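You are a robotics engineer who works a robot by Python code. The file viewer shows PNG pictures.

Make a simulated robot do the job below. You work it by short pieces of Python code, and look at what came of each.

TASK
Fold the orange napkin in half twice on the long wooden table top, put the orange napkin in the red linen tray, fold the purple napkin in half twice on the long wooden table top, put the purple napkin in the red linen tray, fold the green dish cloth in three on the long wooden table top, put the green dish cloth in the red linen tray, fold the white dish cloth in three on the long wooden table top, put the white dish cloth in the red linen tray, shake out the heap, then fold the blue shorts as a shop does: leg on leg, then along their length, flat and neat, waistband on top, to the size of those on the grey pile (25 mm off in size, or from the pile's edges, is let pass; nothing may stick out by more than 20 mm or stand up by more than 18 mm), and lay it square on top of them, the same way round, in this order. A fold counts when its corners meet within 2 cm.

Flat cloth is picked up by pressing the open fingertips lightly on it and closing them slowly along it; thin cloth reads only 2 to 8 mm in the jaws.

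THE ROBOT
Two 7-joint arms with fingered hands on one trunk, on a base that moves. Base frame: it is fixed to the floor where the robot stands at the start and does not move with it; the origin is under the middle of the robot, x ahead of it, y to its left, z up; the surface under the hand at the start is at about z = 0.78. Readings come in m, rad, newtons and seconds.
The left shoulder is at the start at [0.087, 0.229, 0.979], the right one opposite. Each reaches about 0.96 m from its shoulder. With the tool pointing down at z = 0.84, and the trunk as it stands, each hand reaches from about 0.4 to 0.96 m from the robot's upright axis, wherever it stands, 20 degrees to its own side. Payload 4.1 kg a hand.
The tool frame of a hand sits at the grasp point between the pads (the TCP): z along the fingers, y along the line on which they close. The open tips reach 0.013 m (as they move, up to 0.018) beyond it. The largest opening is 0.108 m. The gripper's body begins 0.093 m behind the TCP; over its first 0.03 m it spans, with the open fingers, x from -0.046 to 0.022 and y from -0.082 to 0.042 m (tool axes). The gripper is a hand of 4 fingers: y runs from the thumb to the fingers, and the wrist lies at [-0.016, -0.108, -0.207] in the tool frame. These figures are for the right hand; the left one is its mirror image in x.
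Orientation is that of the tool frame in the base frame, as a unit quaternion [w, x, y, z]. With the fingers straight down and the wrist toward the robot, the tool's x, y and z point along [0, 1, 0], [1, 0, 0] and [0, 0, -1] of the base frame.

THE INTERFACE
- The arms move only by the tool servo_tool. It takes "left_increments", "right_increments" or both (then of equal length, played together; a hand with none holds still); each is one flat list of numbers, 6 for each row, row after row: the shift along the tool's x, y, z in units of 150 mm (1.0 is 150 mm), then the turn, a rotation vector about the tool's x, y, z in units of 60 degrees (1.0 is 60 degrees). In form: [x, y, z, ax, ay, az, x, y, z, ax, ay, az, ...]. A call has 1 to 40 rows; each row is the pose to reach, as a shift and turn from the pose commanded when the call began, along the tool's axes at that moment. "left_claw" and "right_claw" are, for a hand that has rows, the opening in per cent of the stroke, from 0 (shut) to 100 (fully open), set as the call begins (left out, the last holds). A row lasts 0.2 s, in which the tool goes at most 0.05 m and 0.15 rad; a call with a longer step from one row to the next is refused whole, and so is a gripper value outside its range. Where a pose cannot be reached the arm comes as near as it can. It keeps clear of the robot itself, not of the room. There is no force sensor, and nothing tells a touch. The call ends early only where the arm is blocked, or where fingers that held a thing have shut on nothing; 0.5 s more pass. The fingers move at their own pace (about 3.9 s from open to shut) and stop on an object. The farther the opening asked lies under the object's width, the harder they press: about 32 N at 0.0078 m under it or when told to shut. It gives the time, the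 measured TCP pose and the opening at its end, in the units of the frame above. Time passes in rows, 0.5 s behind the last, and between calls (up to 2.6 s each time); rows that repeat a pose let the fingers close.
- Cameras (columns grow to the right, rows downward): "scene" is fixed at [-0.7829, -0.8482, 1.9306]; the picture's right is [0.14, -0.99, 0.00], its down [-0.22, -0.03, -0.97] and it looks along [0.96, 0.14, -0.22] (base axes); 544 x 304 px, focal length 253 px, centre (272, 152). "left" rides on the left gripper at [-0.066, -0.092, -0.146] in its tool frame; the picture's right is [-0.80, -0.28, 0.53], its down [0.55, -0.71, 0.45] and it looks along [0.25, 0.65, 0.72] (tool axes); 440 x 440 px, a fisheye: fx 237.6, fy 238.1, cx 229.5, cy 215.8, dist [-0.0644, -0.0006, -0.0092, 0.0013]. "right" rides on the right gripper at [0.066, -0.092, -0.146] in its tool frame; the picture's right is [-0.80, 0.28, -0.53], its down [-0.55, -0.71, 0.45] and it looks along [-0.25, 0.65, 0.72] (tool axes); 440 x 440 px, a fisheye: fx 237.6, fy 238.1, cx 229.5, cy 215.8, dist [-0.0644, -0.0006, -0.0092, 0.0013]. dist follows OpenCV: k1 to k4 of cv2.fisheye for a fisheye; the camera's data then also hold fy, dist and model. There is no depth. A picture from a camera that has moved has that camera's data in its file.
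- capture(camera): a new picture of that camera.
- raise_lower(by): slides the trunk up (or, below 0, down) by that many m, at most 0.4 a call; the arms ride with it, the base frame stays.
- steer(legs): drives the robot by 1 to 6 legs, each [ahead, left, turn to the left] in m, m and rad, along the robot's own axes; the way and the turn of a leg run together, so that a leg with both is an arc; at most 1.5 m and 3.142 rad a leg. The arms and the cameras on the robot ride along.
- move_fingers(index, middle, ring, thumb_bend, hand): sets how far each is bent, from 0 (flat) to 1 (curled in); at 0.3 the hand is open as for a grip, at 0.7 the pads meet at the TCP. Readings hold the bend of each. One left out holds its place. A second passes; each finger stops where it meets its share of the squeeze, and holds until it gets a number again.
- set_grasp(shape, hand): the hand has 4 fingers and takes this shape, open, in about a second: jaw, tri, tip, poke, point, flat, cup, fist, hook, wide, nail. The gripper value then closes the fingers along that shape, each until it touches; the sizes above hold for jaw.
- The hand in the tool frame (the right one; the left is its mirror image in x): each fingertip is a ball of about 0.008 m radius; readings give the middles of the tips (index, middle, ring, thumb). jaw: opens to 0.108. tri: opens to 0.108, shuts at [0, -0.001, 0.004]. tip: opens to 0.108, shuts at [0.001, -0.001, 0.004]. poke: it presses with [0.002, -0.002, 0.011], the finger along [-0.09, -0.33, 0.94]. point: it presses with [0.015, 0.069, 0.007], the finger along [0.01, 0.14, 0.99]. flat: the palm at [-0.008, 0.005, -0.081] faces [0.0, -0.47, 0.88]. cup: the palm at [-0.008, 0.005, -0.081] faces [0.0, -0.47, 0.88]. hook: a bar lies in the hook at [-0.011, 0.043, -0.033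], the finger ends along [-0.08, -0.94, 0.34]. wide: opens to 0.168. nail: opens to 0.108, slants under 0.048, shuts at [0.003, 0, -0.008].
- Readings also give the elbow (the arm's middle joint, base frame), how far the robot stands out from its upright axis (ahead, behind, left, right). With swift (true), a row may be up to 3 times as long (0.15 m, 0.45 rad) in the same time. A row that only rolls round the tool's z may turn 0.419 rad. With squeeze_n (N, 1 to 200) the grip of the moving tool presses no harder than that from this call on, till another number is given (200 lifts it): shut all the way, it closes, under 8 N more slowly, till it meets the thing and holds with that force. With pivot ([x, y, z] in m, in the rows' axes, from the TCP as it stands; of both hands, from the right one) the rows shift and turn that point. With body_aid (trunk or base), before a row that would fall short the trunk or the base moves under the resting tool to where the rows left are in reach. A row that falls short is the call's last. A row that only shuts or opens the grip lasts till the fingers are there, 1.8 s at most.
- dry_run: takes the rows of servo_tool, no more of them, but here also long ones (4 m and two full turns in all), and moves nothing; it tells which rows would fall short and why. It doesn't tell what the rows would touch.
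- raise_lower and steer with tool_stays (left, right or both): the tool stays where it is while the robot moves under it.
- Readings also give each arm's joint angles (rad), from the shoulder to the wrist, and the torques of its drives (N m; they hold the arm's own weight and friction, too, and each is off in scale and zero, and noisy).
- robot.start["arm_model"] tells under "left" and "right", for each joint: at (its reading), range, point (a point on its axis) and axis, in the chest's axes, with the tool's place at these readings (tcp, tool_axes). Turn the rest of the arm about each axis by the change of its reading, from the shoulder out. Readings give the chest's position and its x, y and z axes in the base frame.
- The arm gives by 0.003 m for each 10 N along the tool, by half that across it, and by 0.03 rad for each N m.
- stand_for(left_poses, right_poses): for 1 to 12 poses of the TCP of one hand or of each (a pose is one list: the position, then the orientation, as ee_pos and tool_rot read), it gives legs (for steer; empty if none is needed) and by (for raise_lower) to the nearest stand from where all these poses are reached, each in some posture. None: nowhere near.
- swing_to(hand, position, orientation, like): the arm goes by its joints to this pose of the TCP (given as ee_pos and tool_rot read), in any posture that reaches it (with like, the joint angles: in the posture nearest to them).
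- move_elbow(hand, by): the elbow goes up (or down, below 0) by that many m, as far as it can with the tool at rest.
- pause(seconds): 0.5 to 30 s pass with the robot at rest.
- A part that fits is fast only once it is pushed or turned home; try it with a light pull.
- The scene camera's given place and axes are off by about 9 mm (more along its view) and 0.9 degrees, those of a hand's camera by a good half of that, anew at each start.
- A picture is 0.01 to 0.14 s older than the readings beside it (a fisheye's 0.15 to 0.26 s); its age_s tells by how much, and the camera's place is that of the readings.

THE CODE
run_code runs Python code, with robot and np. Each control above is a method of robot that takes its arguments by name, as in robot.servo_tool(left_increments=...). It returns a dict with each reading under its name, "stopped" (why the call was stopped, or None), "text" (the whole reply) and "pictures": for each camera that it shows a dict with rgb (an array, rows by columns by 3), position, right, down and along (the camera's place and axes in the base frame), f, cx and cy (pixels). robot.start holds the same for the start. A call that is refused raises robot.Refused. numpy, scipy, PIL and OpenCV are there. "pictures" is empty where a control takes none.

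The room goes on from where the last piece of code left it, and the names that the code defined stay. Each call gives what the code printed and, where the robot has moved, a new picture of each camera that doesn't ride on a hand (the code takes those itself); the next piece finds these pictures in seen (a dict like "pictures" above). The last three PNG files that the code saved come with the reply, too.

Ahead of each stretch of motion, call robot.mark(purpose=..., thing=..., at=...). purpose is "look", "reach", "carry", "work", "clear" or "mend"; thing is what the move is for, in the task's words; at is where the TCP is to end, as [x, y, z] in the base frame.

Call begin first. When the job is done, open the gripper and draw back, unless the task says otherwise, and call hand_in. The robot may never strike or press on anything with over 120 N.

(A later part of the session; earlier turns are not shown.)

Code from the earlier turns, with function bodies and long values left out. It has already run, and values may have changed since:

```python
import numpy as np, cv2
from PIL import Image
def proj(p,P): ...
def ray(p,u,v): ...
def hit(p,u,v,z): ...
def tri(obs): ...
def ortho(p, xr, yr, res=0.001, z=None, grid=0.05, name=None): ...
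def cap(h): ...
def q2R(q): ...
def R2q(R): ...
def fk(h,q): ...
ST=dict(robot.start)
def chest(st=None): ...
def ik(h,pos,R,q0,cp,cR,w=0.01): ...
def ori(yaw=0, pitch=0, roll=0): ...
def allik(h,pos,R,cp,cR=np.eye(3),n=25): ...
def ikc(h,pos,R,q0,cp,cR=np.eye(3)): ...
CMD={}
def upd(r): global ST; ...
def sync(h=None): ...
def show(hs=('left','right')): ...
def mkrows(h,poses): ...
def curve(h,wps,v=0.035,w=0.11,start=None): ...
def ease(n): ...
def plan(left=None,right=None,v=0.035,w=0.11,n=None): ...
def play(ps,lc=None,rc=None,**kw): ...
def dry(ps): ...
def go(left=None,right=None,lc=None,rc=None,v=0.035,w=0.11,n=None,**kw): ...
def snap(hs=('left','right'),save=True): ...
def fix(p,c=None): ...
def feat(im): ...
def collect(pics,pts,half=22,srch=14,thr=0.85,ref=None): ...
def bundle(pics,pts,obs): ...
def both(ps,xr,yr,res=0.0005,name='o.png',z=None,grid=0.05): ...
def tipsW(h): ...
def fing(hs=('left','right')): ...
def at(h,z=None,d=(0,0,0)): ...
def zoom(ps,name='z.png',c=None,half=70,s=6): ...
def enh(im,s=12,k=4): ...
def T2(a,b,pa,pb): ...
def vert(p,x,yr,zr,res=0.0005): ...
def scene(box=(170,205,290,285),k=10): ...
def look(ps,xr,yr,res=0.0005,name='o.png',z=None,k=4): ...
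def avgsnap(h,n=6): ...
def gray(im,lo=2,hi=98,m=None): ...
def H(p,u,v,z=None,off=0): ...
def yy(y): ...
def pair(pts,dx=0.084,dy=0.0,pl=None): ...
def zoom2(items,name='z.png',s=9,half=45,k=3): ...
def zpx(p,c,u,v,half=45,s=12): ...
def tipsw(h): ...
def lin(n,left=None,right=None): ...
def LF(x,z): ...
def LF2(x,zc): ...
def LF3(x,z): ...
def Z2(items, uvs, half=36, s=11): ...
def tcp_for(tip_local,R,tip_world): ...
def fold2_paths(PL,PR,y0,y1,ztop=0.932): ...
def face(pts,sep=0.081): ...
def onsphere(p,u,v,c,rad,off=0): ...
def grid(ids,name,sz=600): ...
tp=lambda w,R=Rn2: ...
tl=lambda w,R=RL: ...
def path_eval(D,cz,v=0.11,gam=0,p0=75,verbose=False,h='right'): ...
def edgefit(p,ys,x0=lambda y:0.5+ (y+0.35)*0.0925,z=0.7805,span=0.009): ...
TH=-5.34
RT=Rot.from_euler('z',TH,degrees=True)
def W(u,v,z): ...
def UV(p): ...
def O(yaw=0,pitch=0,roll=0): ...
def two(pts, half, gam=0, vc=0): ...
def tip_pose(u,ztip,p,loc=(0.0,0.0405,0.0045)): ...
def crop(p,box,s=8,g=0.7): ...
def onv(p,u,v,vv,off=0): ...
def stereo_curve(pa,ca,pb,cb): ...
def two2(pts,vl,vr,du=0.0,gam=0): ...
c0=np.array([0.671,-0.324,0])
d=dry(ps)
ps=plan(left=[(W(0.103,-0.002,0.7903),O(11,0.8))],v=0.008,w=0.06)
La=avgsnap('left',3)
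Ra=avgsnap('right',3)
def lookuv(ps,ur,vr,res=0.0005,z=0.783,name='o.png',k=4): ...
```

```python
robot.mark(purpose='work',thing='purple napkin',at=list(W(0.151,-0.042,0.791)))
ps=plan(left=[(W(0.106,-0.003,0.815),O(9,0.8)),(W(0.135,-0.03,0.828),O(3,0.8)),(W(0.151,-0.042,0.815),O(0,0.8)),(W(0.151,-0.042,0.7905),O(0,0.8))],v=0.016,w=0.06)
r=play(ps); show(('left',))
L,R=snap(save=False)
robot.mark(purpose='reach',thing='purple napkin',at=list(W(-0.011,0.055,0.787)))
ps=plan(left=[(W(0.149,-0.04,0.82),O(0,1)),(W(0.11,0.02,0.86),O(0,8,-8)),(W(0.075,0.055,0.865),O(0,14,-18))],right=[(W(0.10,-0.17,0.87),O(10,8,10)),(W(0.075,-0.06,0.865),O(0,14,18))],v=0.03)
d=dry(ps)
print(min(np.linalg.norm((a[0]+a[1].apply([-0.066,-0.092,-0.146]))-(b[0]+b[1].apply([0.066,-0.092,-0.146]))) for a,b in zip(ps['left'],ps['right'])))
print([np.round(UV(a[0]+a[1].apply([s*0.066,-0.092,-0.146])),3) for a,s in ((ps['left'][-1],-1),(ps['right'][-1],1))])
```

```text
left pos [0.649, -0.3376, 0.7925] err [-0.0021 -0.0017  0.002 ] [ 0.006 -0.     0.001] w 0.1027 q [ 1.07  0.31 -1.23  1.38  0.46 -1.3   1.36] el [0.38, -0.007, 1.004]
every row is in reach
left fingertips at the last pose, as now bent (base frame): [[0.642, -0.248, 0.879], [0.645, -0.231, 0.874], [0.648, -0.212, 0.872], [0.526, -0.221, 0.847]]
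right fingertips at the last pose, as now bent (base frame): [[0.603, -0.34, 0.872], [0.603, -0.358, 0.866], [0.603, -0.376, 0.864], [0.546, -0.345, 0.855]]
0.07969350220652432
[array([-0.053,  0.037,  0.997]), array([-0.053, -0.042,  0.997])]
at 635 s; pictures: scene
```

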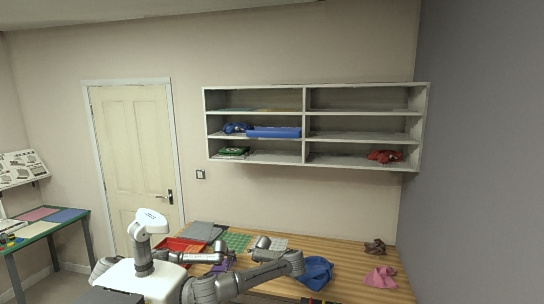

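```python
G=21
ps=plan(left=[(W(0.149,-0.04,0.82),O(0,1)),(W(0.11,0.02,0.86),O(0,8,-10)),(W(0.04,0.06,0.865),O(0,18,-G))],right=[(W(0.09,-0.17,0.87),O(10,8,12)),(W(0.04,-0.055,0.865),O(0,18,G))],v=0.03)
def camgap(ps): return min(np.linalg.norm((a[0]+a[1].apply([-0.066,-0.092,-0.146]))-(b[0]+b[1].apply([0.066,-0.092,-0.146]))) for a,b in zip(ps['left'],ps['right']))
d=dry(ps); print(camgap(ps))
if 'every row is in reach' in d['text']:
    r=play(ps,lc=45,rc=45); show()
    L,R=snap(); La=avgsnap('left',3); Ra=avgsnap('right',3)
    lookuv([La,Ra],(-0.05,0.28),(-0.13,0.13),z=0.784)
```

```text
every row is in reach
left fingertips at the last pose, as now bent (base frame): [[0.606, -0.24, 0.884], [0.611, -0.223, 0.878], [0.613, -0.204, 0.875], [0.493, -0.213, 0.842]]
right fingertips at the last pose, as now bent (base frame): [[0.568, -0.332, 0.874], [0.569, -0.35, 0.868], [0.569, -0.368, 0.864], [0.512, -0.337, 0.853]]
0.09641082496959695
left pos [0.5486, -0.2247, 0.8656] err [-0.0015 -0.0007  0.0006] [ 0.003  0.003 -0.003] w 0.049 q [ 0.66  0.74 -1.07  2.12  0.03 -1.14  1.57] el [0.283, 0.194, 0.952]
right pos [0.5399, -0.3386, 0.8661] err [ 0.0005 -0.0001  0.0011] [-0.    -0.002  0.001] w 0.0479 q [ 0.83  0.83 -1.28  2.1   0.   -1.1   1.8 ] el [0.226, -0.719, 1.007]
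at 638 s; pictures: scene, cams.png, o.png
```

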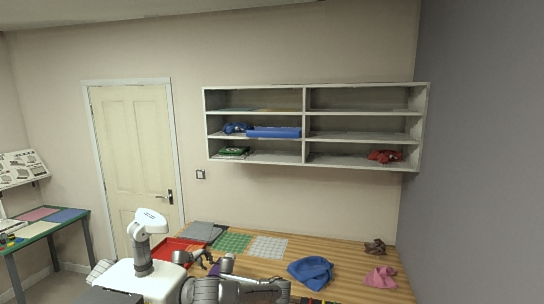

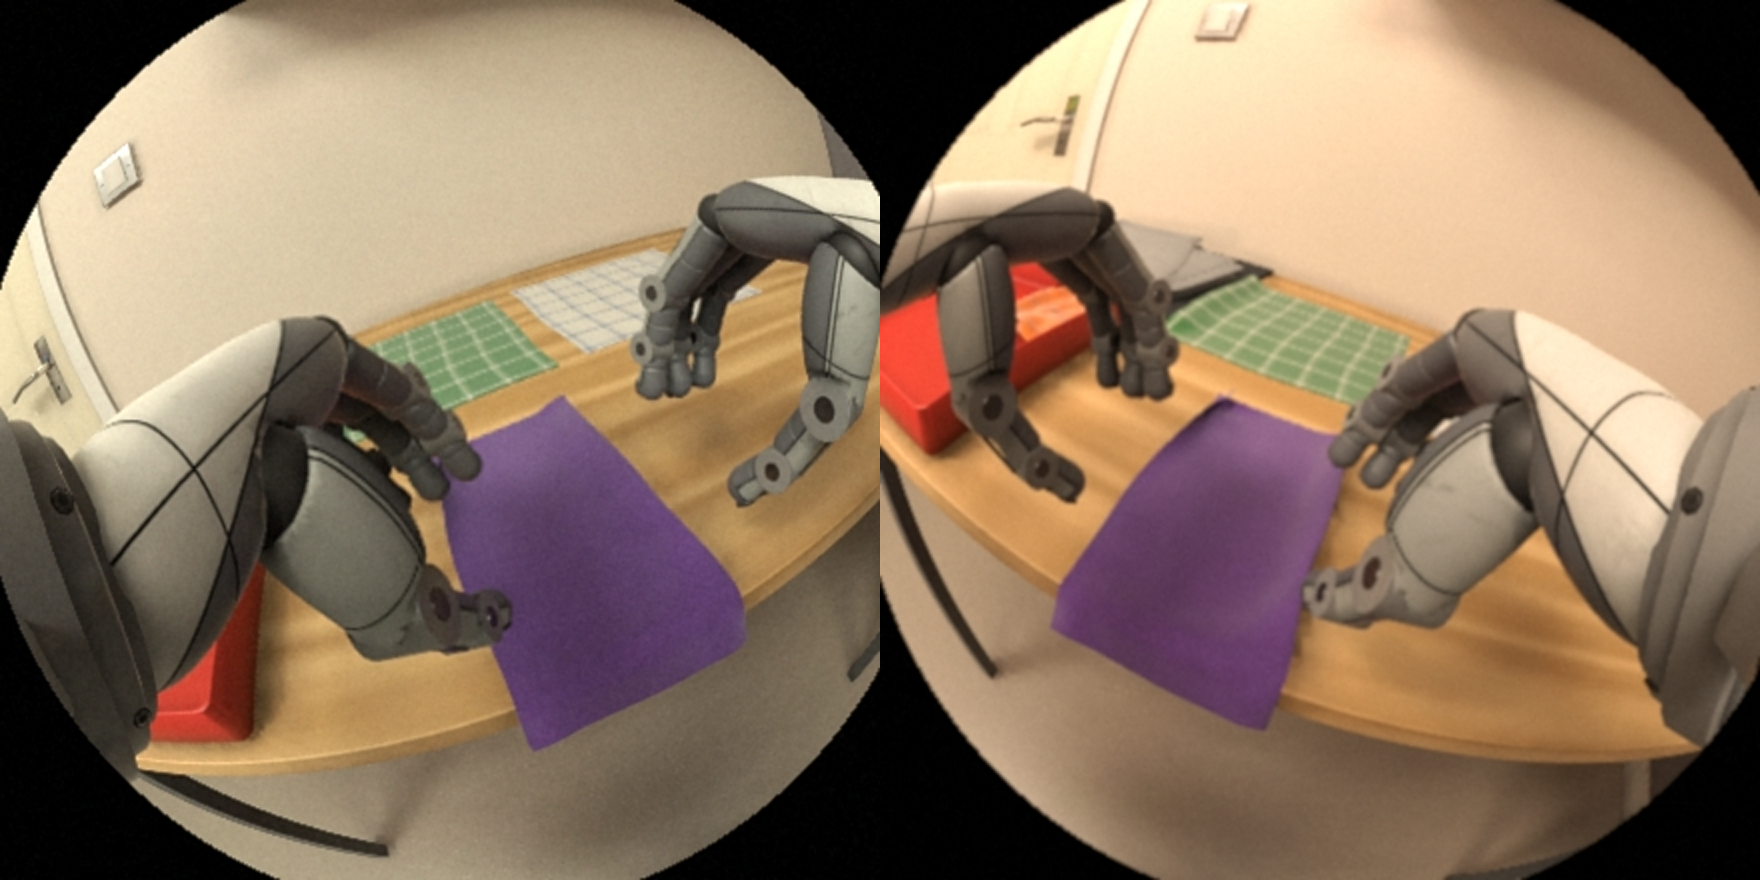

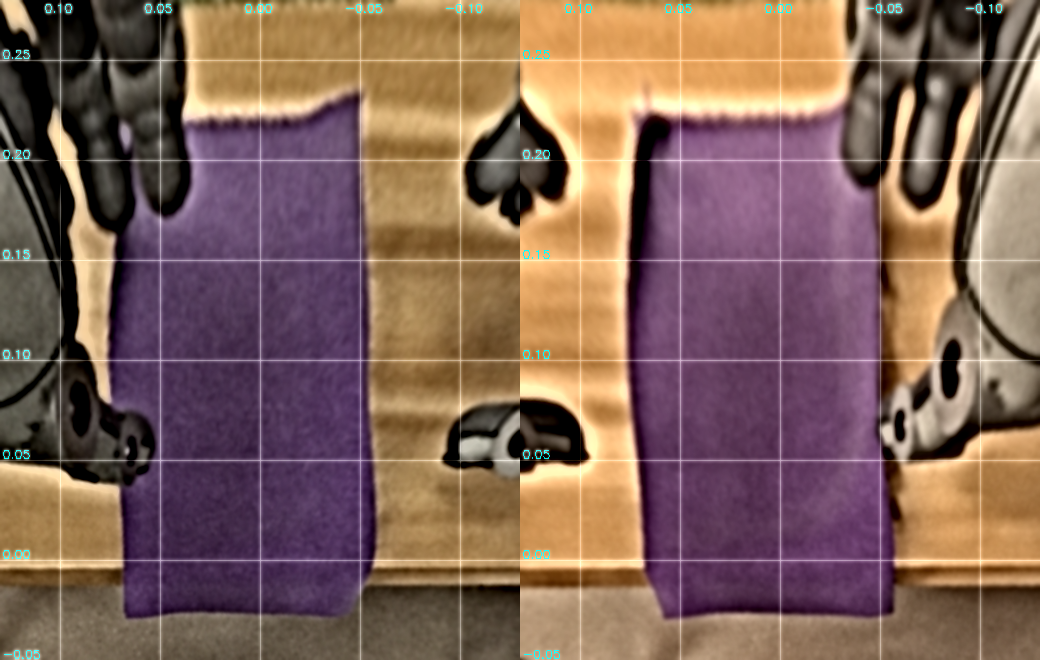

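```python
def T2u(a,b,pa,pb,n=''):
    X,e=tri([(fix(a),pa[0]/2-.25,pa[1]/2-.25),(fix(b),(pb[0]-880)/2-.25,pb[1]/2-.25)]); X=UV(X); print(n,np.round(X,4),round(e[0],4)); return X
def Hu(p,u,v,z=0.783,n=''):
    off=880 if p['hand']=='right' else 0
    X=UV(hit(fix(p),(u-off)/2-.25,v/2-.25,z)); print(n,np.round(X,4)); return X
T2u(La,Ra,(535,752),(1051,627),'NL'); T2u(La,Ra,(743,647),(1266,731),'NR')
Hu(La,562,395,0.788,'FRtube'); Hu(Ra,1213,404,0.782,'FLbottom'); Hu(Ra,1222,397,0.79,'FLtop')
zoom2([(La,W(-0.02,0.06,0.775)),(Ra,W(0.22,0.065,0.785))],half=30,s=13)
```

```text
NL [-0.022   0.0682  0.7623] 0.001
NR [-0.0145 -0.0586  0.7448] 0.0023
FRtube [ 0.2271 -0.0479  0.788 ]
FLbottom [0.2086 0.0719 0.782 ]
FLtop [0.2111 0.066  0.79  ]
at 638 s; pictures: z.png
```

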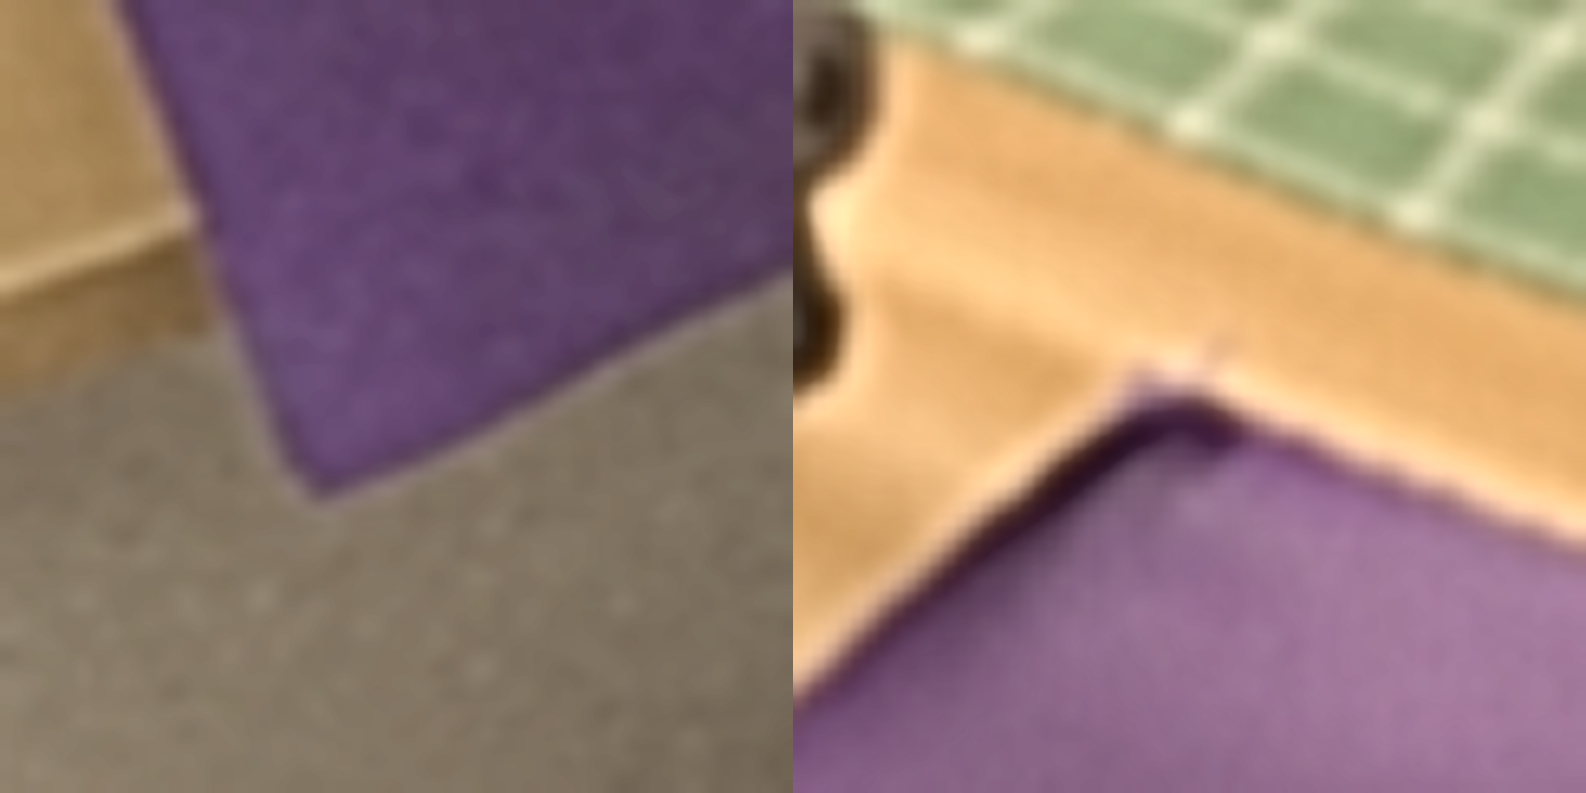

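```python
robot.mark(purpose='mend',thing='purple napkin',at=list(W(0.13,0.05,0.80)))
RL=O(0,12,-G); RR=O(0,12,G)
tl=ST['left_fingertips'][3]; tr=ST['right_fingertips'][3]
def th(u,z,du=0): return (tcp_for(tl,RL,W(u,0.055,z)),RL),(tcp_for(tr,RR,W(u+du,-0.040,z)),RR)
A_=[th(0.085,0.812),th(0.09,0.7878)]
ps=plan(left=[a[0] for a in A_],right=[a[1] for a in A_],v=0.02); print(camgap(ps)); d=dry(ps)
if 'every row is in reach' in d['text']:
    r=play(ps); show()
    b=th(0.105,0.7876,0.003)
    r=play(plan(left=[b[0]],right=[b[1]],v=0.008)); show()
    robot.mark(purpose='reach',thing='purple napkin',at=list(W(-0.011,0.055,0.787)))
    ps=plan(**two([(0.128,0.825,14),(0.05,0.845,26),(-0.005,0.835,38)],0.049,gam=G,vc=0.006),v=0.03); print(camgap(ps))
    r=play(ps); show()
    L,R=snap(); La=avgsnap('left',3); Ra=avgsnap('right',3)
```

```text
0.07326039008292871
every row is in reach
left fingertips at the last pose, as now bent (base frame): [[0.659, -0.251, 0.806], [0.663, -0.234, 0.798], [0.666, -0.216, 0.797], [0.598, -0.234, 0.789]]
right fingertips at the last pose, as now bent (base frame): [[0.654, -0.323, 0.805], [0.653, -0.341, 0.798], [0.652, -0.359, 0.794], [0.591, -0.329, 0.788]]
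left pos [0.6279, -0.2388, 0.8012] err [-0.0027 -0.0007  0.002 ] [-0.002 -0.001 -0.001] w 0.049 q [ 0.75  0.65 -1.09  1.75  0.18 -0.92  1.52] el [0.311, 0.153, 0.954]
right pos [0.6213, -0.328, 0.8011] err [0.0004 0.0016 0.0035] [ 0.005 -0.     0.003] w 0.0479 q [ 0.89  0.68 -1.29  1.72  0.16 -0.87  1.72] el [0.26, -0.672, 0.995]
left pos [0.6429, -0.2394, 0.8018] err [-0.0026  0.0001  0.0028] [0.001 0.002 0.002] w 0.0473 q [ 0.77  0.63 -1.08  1.7   0.21 -0.9   1.5 ] el [0.318, 0.146, 0.958]
right pos [0.6379, -0.3292, 0.8019] err [-0.0009  0.0021  0.0045] [0.006 0.006 0.001] w 0.0496 q [ 0.92  0.67 -1.3   1.66  0.2  -0.84  1.71] el [0.27, -0.665, 1.003]
0.0761139224589702
left pos [0.503, -0.2256, 0.8358] err [-0.0018 -0.0008  0.0008] [-0.     0.002  0.004] w 0.049 q [ 0.37  0.66 -1.08  2.04 -0.67 -0.96  1.69] el [0.193, 0.193, 0.877]
right pos [0.4961, -0.3221, 0.8352] err [0.0004 0.0002 0.0002] [ 0.005  0.001 -0.003] w 0.0486 q [ 0.57  0.73 -1.31  2.02 -0.68 -1.07  1.91] el [0.162, -0.702, 0.922]
at 644 s; pictures: scene, cams.png
```

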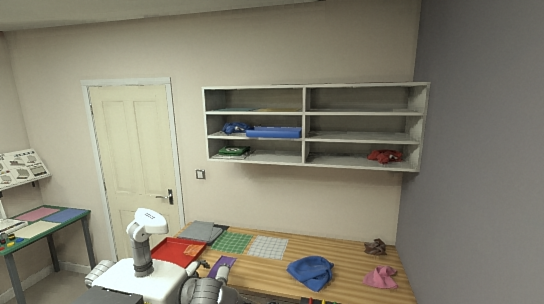

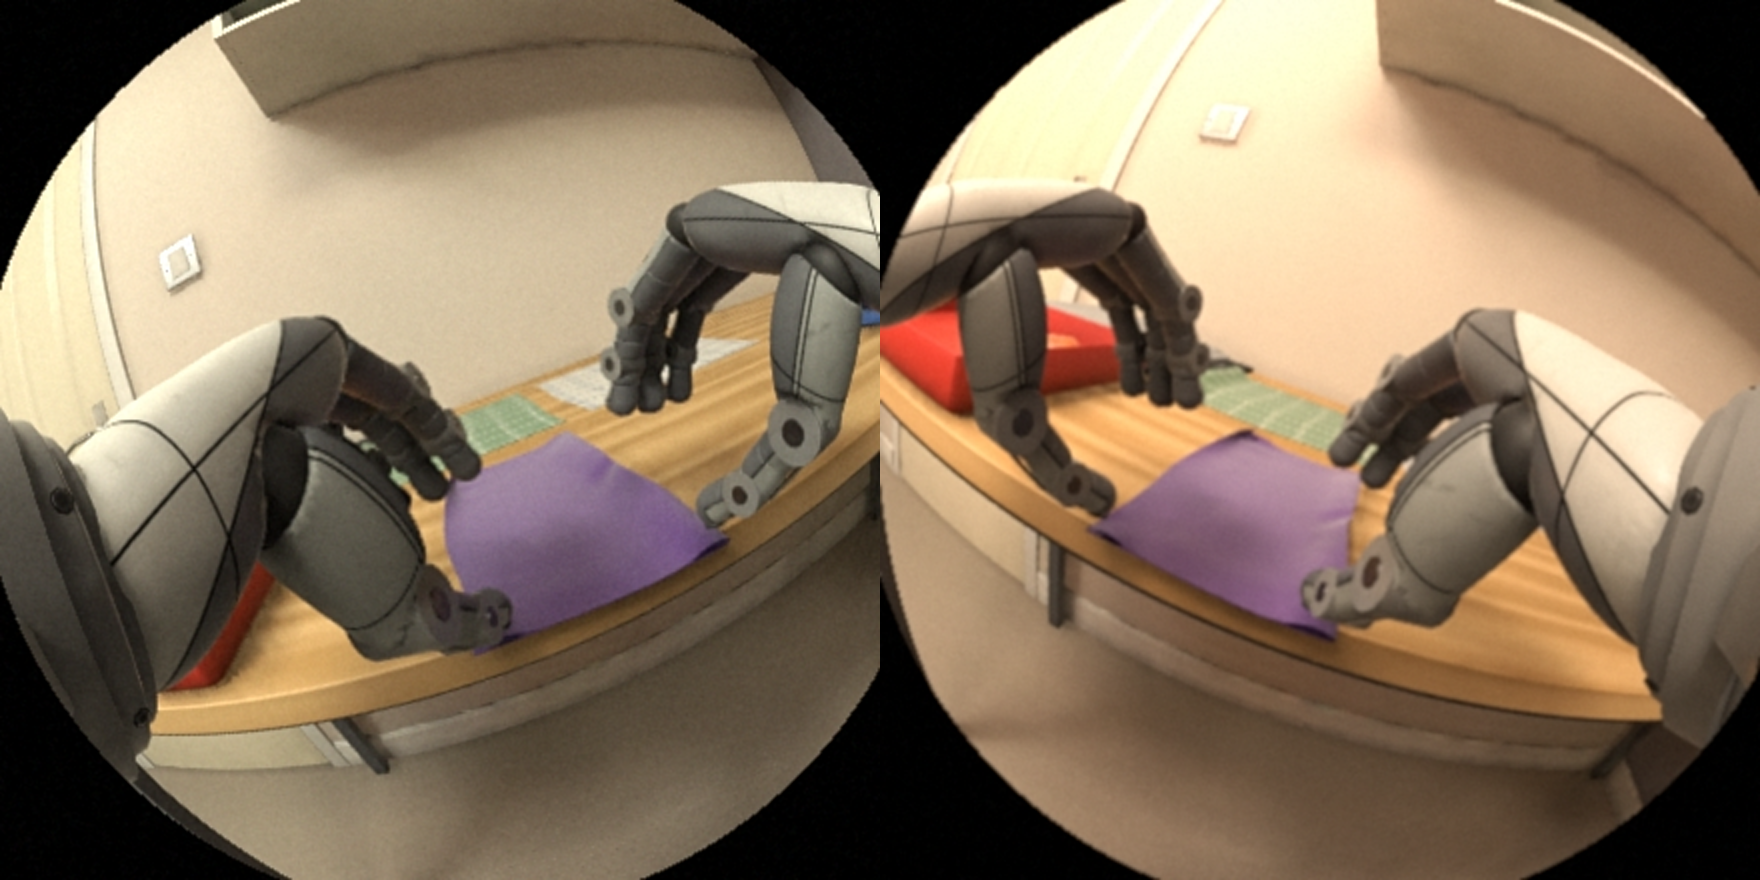

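```python
NLu=T2u(La,Ra,(476,655),(1087,530),'NL'); NRu=T2u(La,Ra,(729,539),(1336,641),'NR')
Hu(La,566,432,0.788,'FRtube'); Hu(Ra,1250,430,0.79,'FLtop')
La=avgsnap('left',6); Ra=avgsnap('right',6)
zoom2([(Ra,W(-0.01,0.05,0.78)),(La,W(-0.01,-0.04,0.78))],half=30,s=13)
```

```text
NL [-0.0128  0.0689  0.7815] 0.0005
NR [-0.0128 -0.0584  0.781 ] 0.0003
FRtube [ 0.2273 -0.0528  0.788 ]
FLtop [0.2334 0.0578 0.79  ]
at 644 s; pictures: z.png
```

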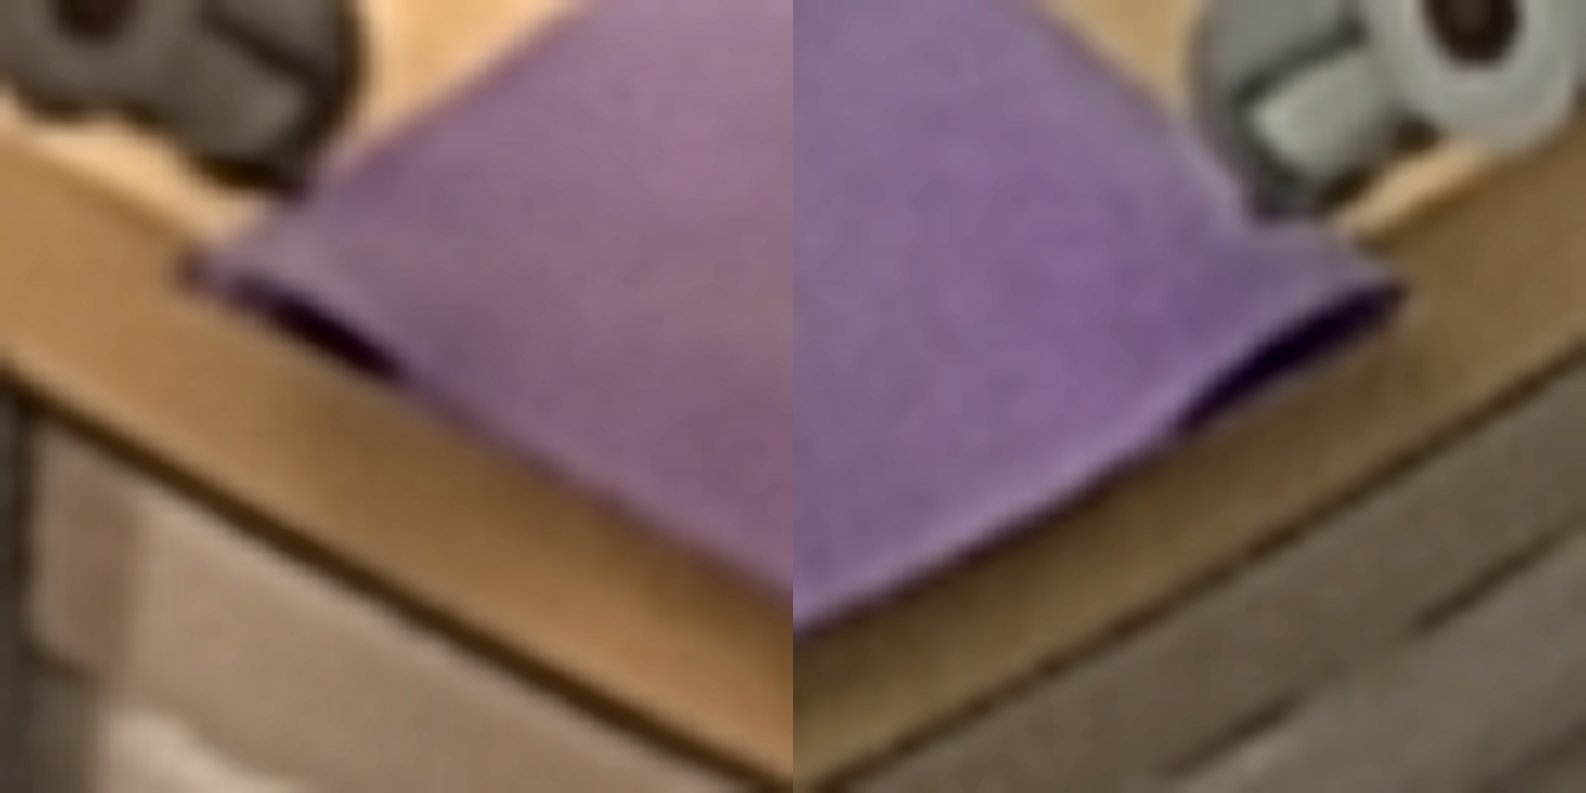

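```python
def mid(u,z,p,vl=0.061,vr=-0.050):
    RL=O(0,p,-G); RR=O(0,p,G)
    return (tcp_for(ST['left_fingertips'][1],RL,W(u,vl,z)),RL),(tcp_for(ST['right_fingertips'][1],RR,W(u,vr,z)),RR)
A_=[mid(0.012,0.819,48),mid(0.021,0.798,56),mid(0.023,0.7875,56)]
ps=plan(left=[a[0] for a in A_],right=[a[1] for a in A_],v=0.016,w=0.08); print(camgap(ps))
print(np.round([UV(p+R_.apply(ST['left_fingertips'][3])) for p,R_ in ps['left']],3))
d=dry(ps)
if 'every row is in reach' in d['text']:
    r=play(ps); show(); print(np.round([UV(t) for t in tipsw('left')],4),np.round([UV(t) for t in tipsw('right')],4))
    b=mid(0.013,0.7873,56); r=play(plan(left=[b[0]],right=[b[1]],v=0.008))
    print(UV(CMD['left'][0]),UV(CMD['right'][0]))
    VL,VR=0.055,-0.045
    ps=plan(**two2([(-0.0105,0.772,61),(-0.0105,0.786,68)],VL,VR,gam=G),v=0.012,w=0.06)
    r=play(ps,lc=36,rc=36); show(); print(np.round([UV(t) for t in tipsw('left')],4),np.round([UV(t) for t in tipsw('right')],4))
    L,R=snap()
```

```text
0.07718253798839989
[[-0.031  0.056  0.806]
 [-0.035  0.055  0.794]
 [-0.035  0.055  0.78 ]
 [-0.032  0.055  0.766]
 [-0.022  0.055  0.753]
 [-0.018  0.055  0.742]
 [-0.017  0.055  0.736]]
every row is in reach
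left fingertips at the last pose, as now bent (base frame): [[0.523, -0.238, 0.791], [0.532, -0.222, 0.788], [0.536, -0.203, 0.788], [0.492, -0.224, 0.736]]
right fingertips at the last pose, as now bent (base frame): [[0.519, -0.314, 0.792], [0.523, -0.332, 0.788], [0.524, -0.35, 0.786], [0.485, -0.323, 0.737]]
left pos [0.5068, -0.2268, 0.7658] err [-0.0007 -0.0003  0.0004] [-0.002  0.    -0.001] w 0.0493 q [ 0.27  0.58 -1.05  1.62 -1.48 -0.79  2.3 ] el [0.157, 0.175, 0.85]
right pos [0.4996, -0.3224, 0.766] err [ 0.0002 -0.0004  0.0008] [ 0.005  0.    -0.003] w 0.0486 q [ 0.47  0.63 -1.33  1.62 -1.32 -1.01  2.34] el [0.136, -0.675, 0.884]
[[ 0.015   0.0435  0.791 ]
 [ 0.0223  0.0587  0.7888]
 [ 0.0226  0.0792  0.7877]
 [-0.0178  0.0544  0.7369]] [[ 0.0166 -0.033   0.7922]
 [ 0.0233 -0.0506  0.7882]
 [ 0.0265 -0.069   0.7872]
 [-0.0158 -0.0444  0.7378]]
[-0.0122  0.0555  0.7643] [-0.0114 -0.0423  0.765 ]
left pos [0.4985, -0.2252, 0.7866] err [-0.0009 -0.0009  0.0006] [-0.002 -0.002  0.002] w 0.0374 q [ 0.29  0.58 -1.08  1.57 -1.73 -0.93  2.45] el [0.164, 0.175, 0.852]
right pos [0.4898, -0.3242, 0.7861] err [-0.0003 -0.0004  0.0001] [-0.001 -0.002 -0.001] w 0.0398 q [ 0.47  0.62 -1.34  1.55 -1.55 -1.13  2.43] el [0.135, -0.672, 0.882]
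[[-0.0005  0.0436  0.8116]
 [ 0.0055  0.0626  0.8095]
 [ 0.0085  0.0791  0.8087]
 [-0.0182  0.055   0.7602]] [[-0.0002 -0.0355  0.8104]
 [ 0.0064 -0.0536  0.8085]
 [ 0.0091 -0.0719  0.8089]
 [-0.0178 -0.0459  0.7582]]
at 649 s; pictures: scene, cams.png
```

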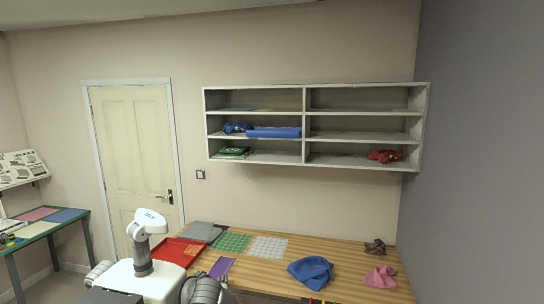

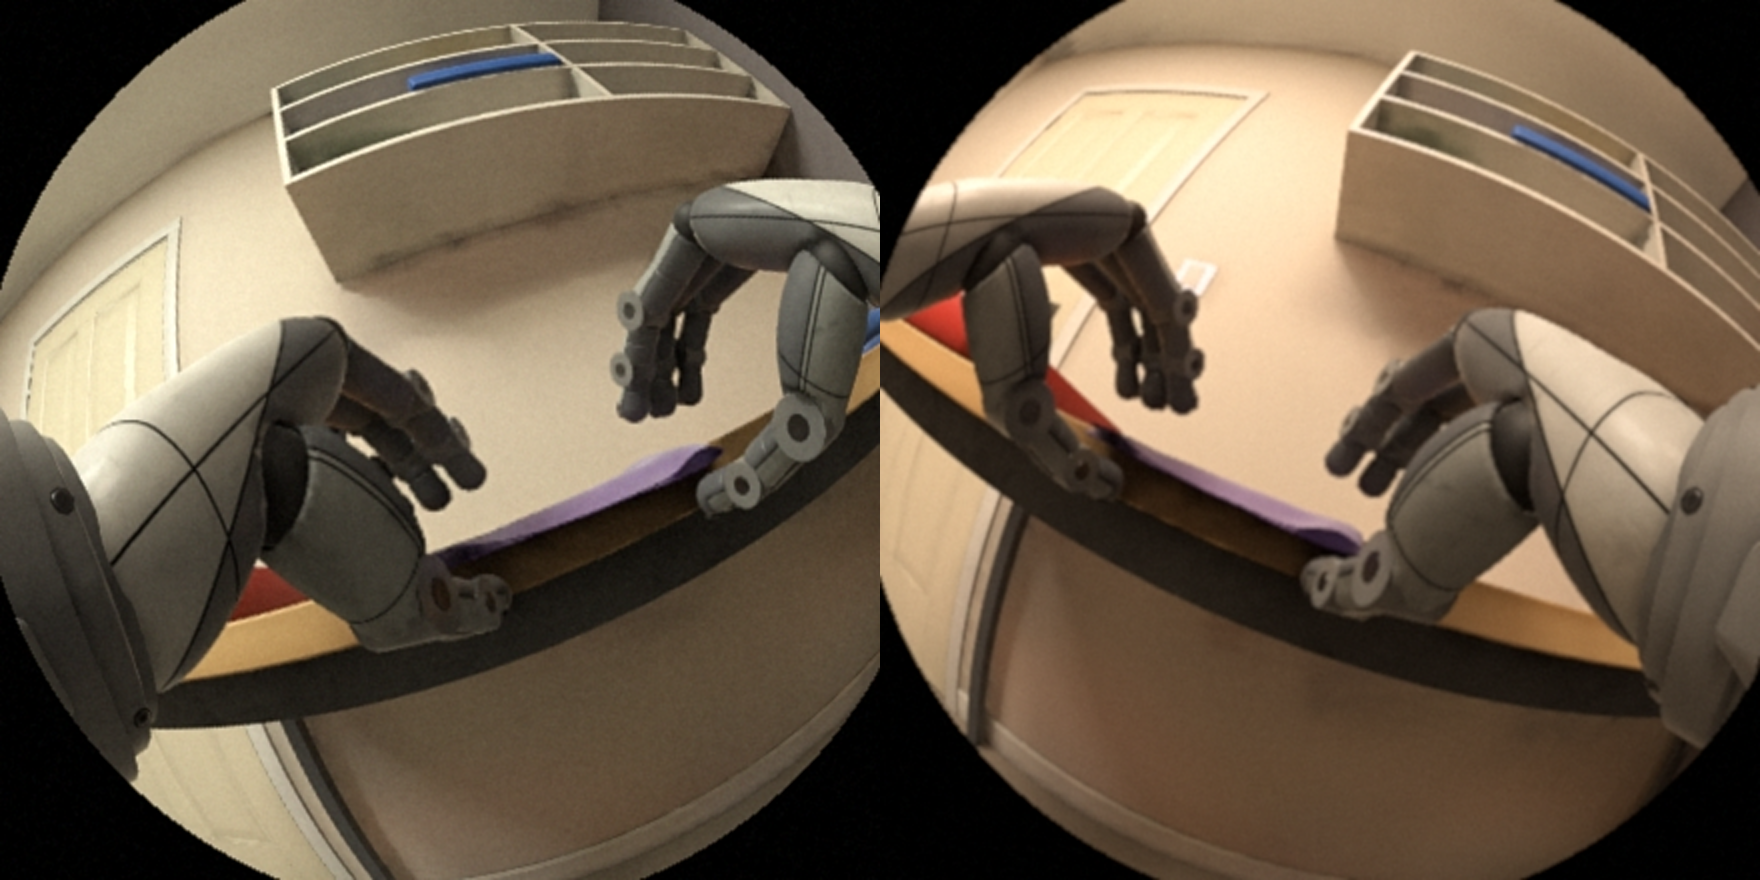

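```python
La=avgsnap('left',6); Ra=avgsnap('right',6)
items=[(La,W(-0.018,0.06,0.779)),(Ra,W(-0.018,0.06,0.779))]; zoom2(items,half=24,s=16)
items2=[(La,W(-0.018,-0.05,0.779)),(Ra,W(-0.018,-0.05,0.779))]; zoom2(items2,name='z2.png',half=24,s=16)
print(onv(La,722,451,-0.0584),onv(Ra,1095,432,0.069,880))
```

```text
[-0.0155 -0.0584  0.7735] [-0.0168  0.069   0.7776]
at 649 s; pictures: z.png, z2.png
```

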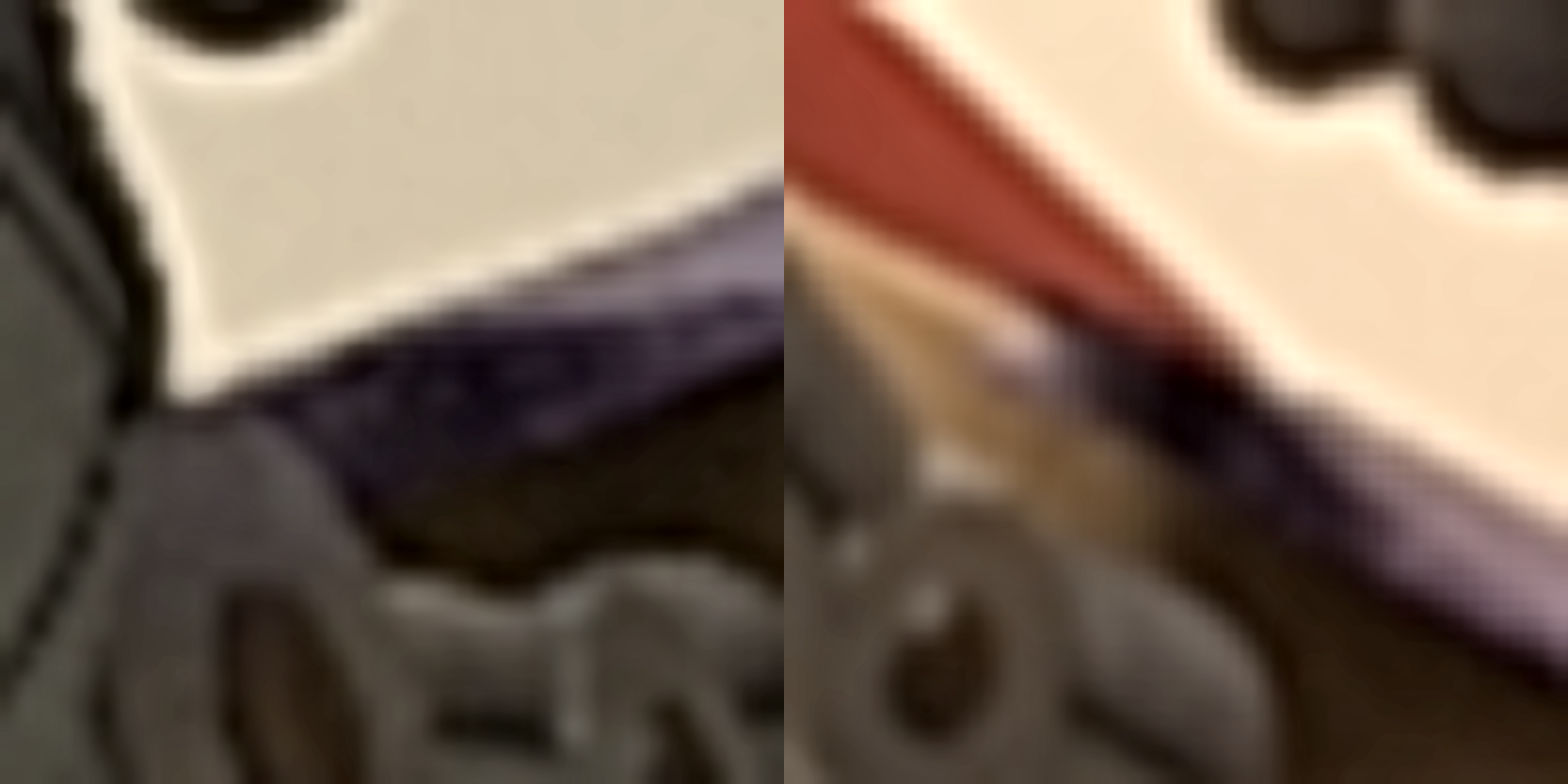

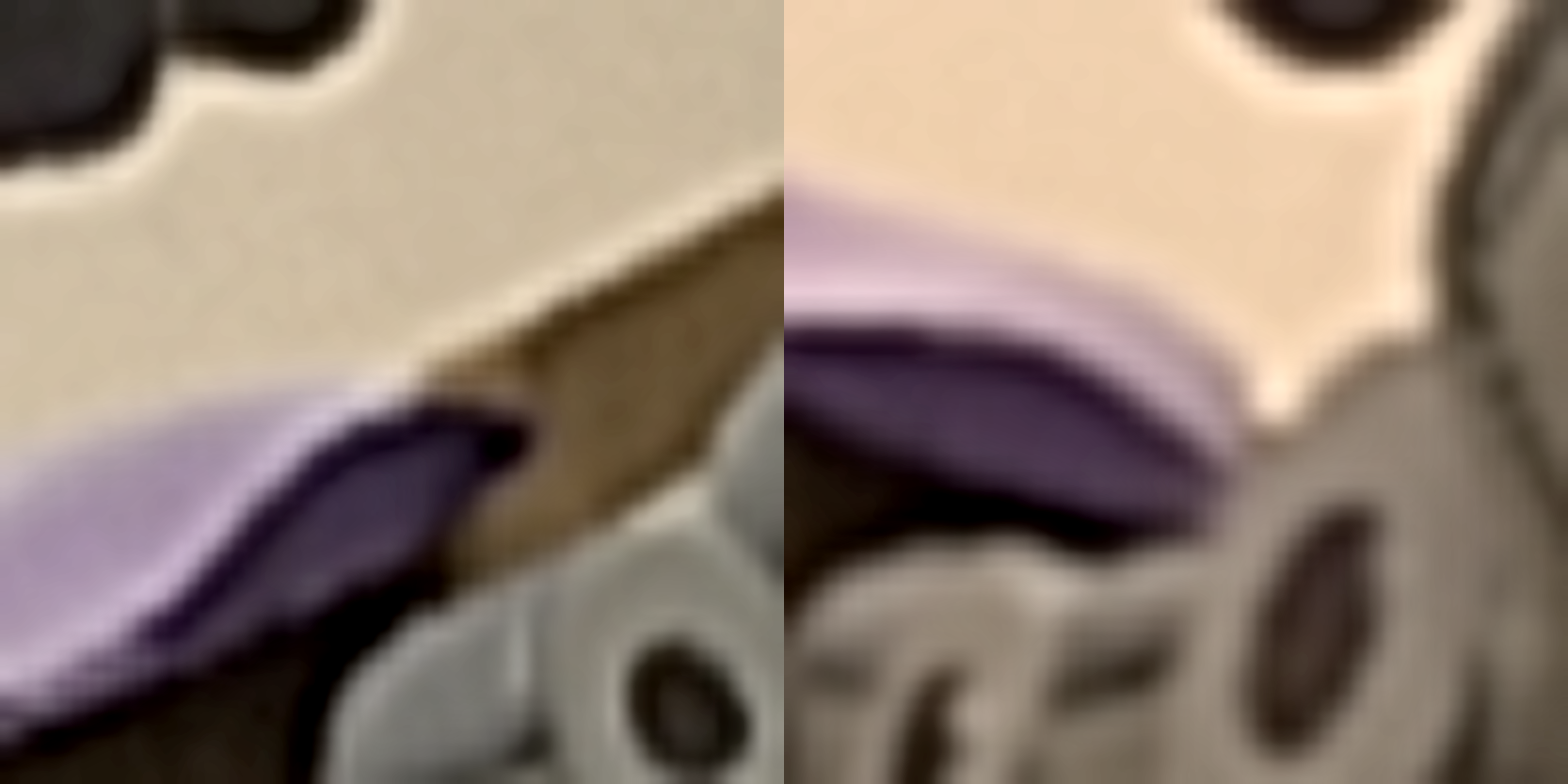

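```python
T=two2([(-0.0035,0.786,68)],VL,VR,gam=G); r=play(lin(2,left=T['left'][0],right=T['right'][0]))
T=two2([(-0.0098,0.786,68)],VL,VR,gam=G); ps=lin(6,left=T['left'][0],right=T['right'][0])
for h in ps: ps[h]+= [ps[h][-1]]*2
r=play(ps,lc=0,rc=0,squeeze_n=20); show(); fing()
L,R=snap(save=False)
robot.mark(purpose='work',thing='purple napkin',at=list(W(0.21,0.055,0.80)))
ps=plan(**two2([(-0.004,0.802,60),(0.04,0.852,35),(0.085,0.892,12)],VL,VR,gam=G),v=0.02,w=0.09); print(camgap(ps))
r=play(ps); show(); fing()
L,R=snap(); grid([-4,-3,-2,-1],'g.png')
```

```text
left pos [0.499, -0.2246, 0.7874] err [-0.0011 -0.0003  0.0014] [-0.001 -0.003  0.003] w 0.0 q [ 0.29  0.58 -1.08  1.57 -1.73 -0.93  2.45] el [0.164, 0.175, 0.853]
right pos [0.4909, -0.3238, 0.7871] err [0.0001 0.0001 0.0011] [-0.001 -0.002 -0.001] w 0.0082 q [ 0.48  0.62 -1.36  1.55 -1.54 -1.14  2.43] el [0.14, -0.672, 0.884]
left w 0.0 bend [0.7, 0.7, 0.71, 0.65] tips [[-0.0083, 0.0009, 0.0042], [0.0097, 0.0048, 0.0058], [0.0267, 0.0041, 0.0], [0.0002, -0.0158, 0.0034]] tq [11.31, 5.13, 4.72, 6.91, 0.37, -0.03, 0.25]
right w 0.0082 bend [0.7, 0.71, 0.71, 0.56] tips [[0.0089, 0.0022, 0.0039], [-0.0104, 0.004, 0.0053], [-0.0274, 0.0037, 0.0001], [-0.0021, -0.0268, 0.0027]] tq [15.28, 3.88, 6.13, 11.49, -0.2, -0.58, -0.15]
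0.08141082496959695
left pos [0.5939, -0.2341, 0.8921] err [-0.0005 -0.001   0.0001] [-0.    -0.003 -0.003] w 0.0 q [ 0.78  0.71 -0.98  2.02  0.29 -1.17  1.47] el [0.318, 0.171, 0.976]
right pos [0.5849, -0.3323, 0.893] err [-0.0002  0.0004  0.001 ] [ 0.003 -0.003 -0.001] w 0.0 q [ 0.96  0.8  -1.23  2.01  0.29 -1.08  1.71] el [0.261, -0.703, 1.039]
left w 0.0 bend [0.7, 0.7, 0.73, 0.7] tips [[-0.0081, 0.0023, 0.0038], [0.0069, 0.002, 0.0059], [0.0273, -0.0015, -0.0018], [-0.0014, -0.0109, 0.0049]] tq [20.42, 7.9, 9.35, 5.22, -1.57, 0.03, -0.06]
right w 0.0 bend [0.71, 0.71, 0.73, 0.65] tips [[0.0091, 0.0014, 0.0045], [-0.0077, 0.0, 0.0035], [-0.028, -0.0017, -0.002], [0.0005, -0.0114, 0.0021]] tq [24.39, 6.82, 11.1, 6.55, -2.23, -0.31, -0.2]
at 656 s; pictures: scene, cams.png, g.png
```

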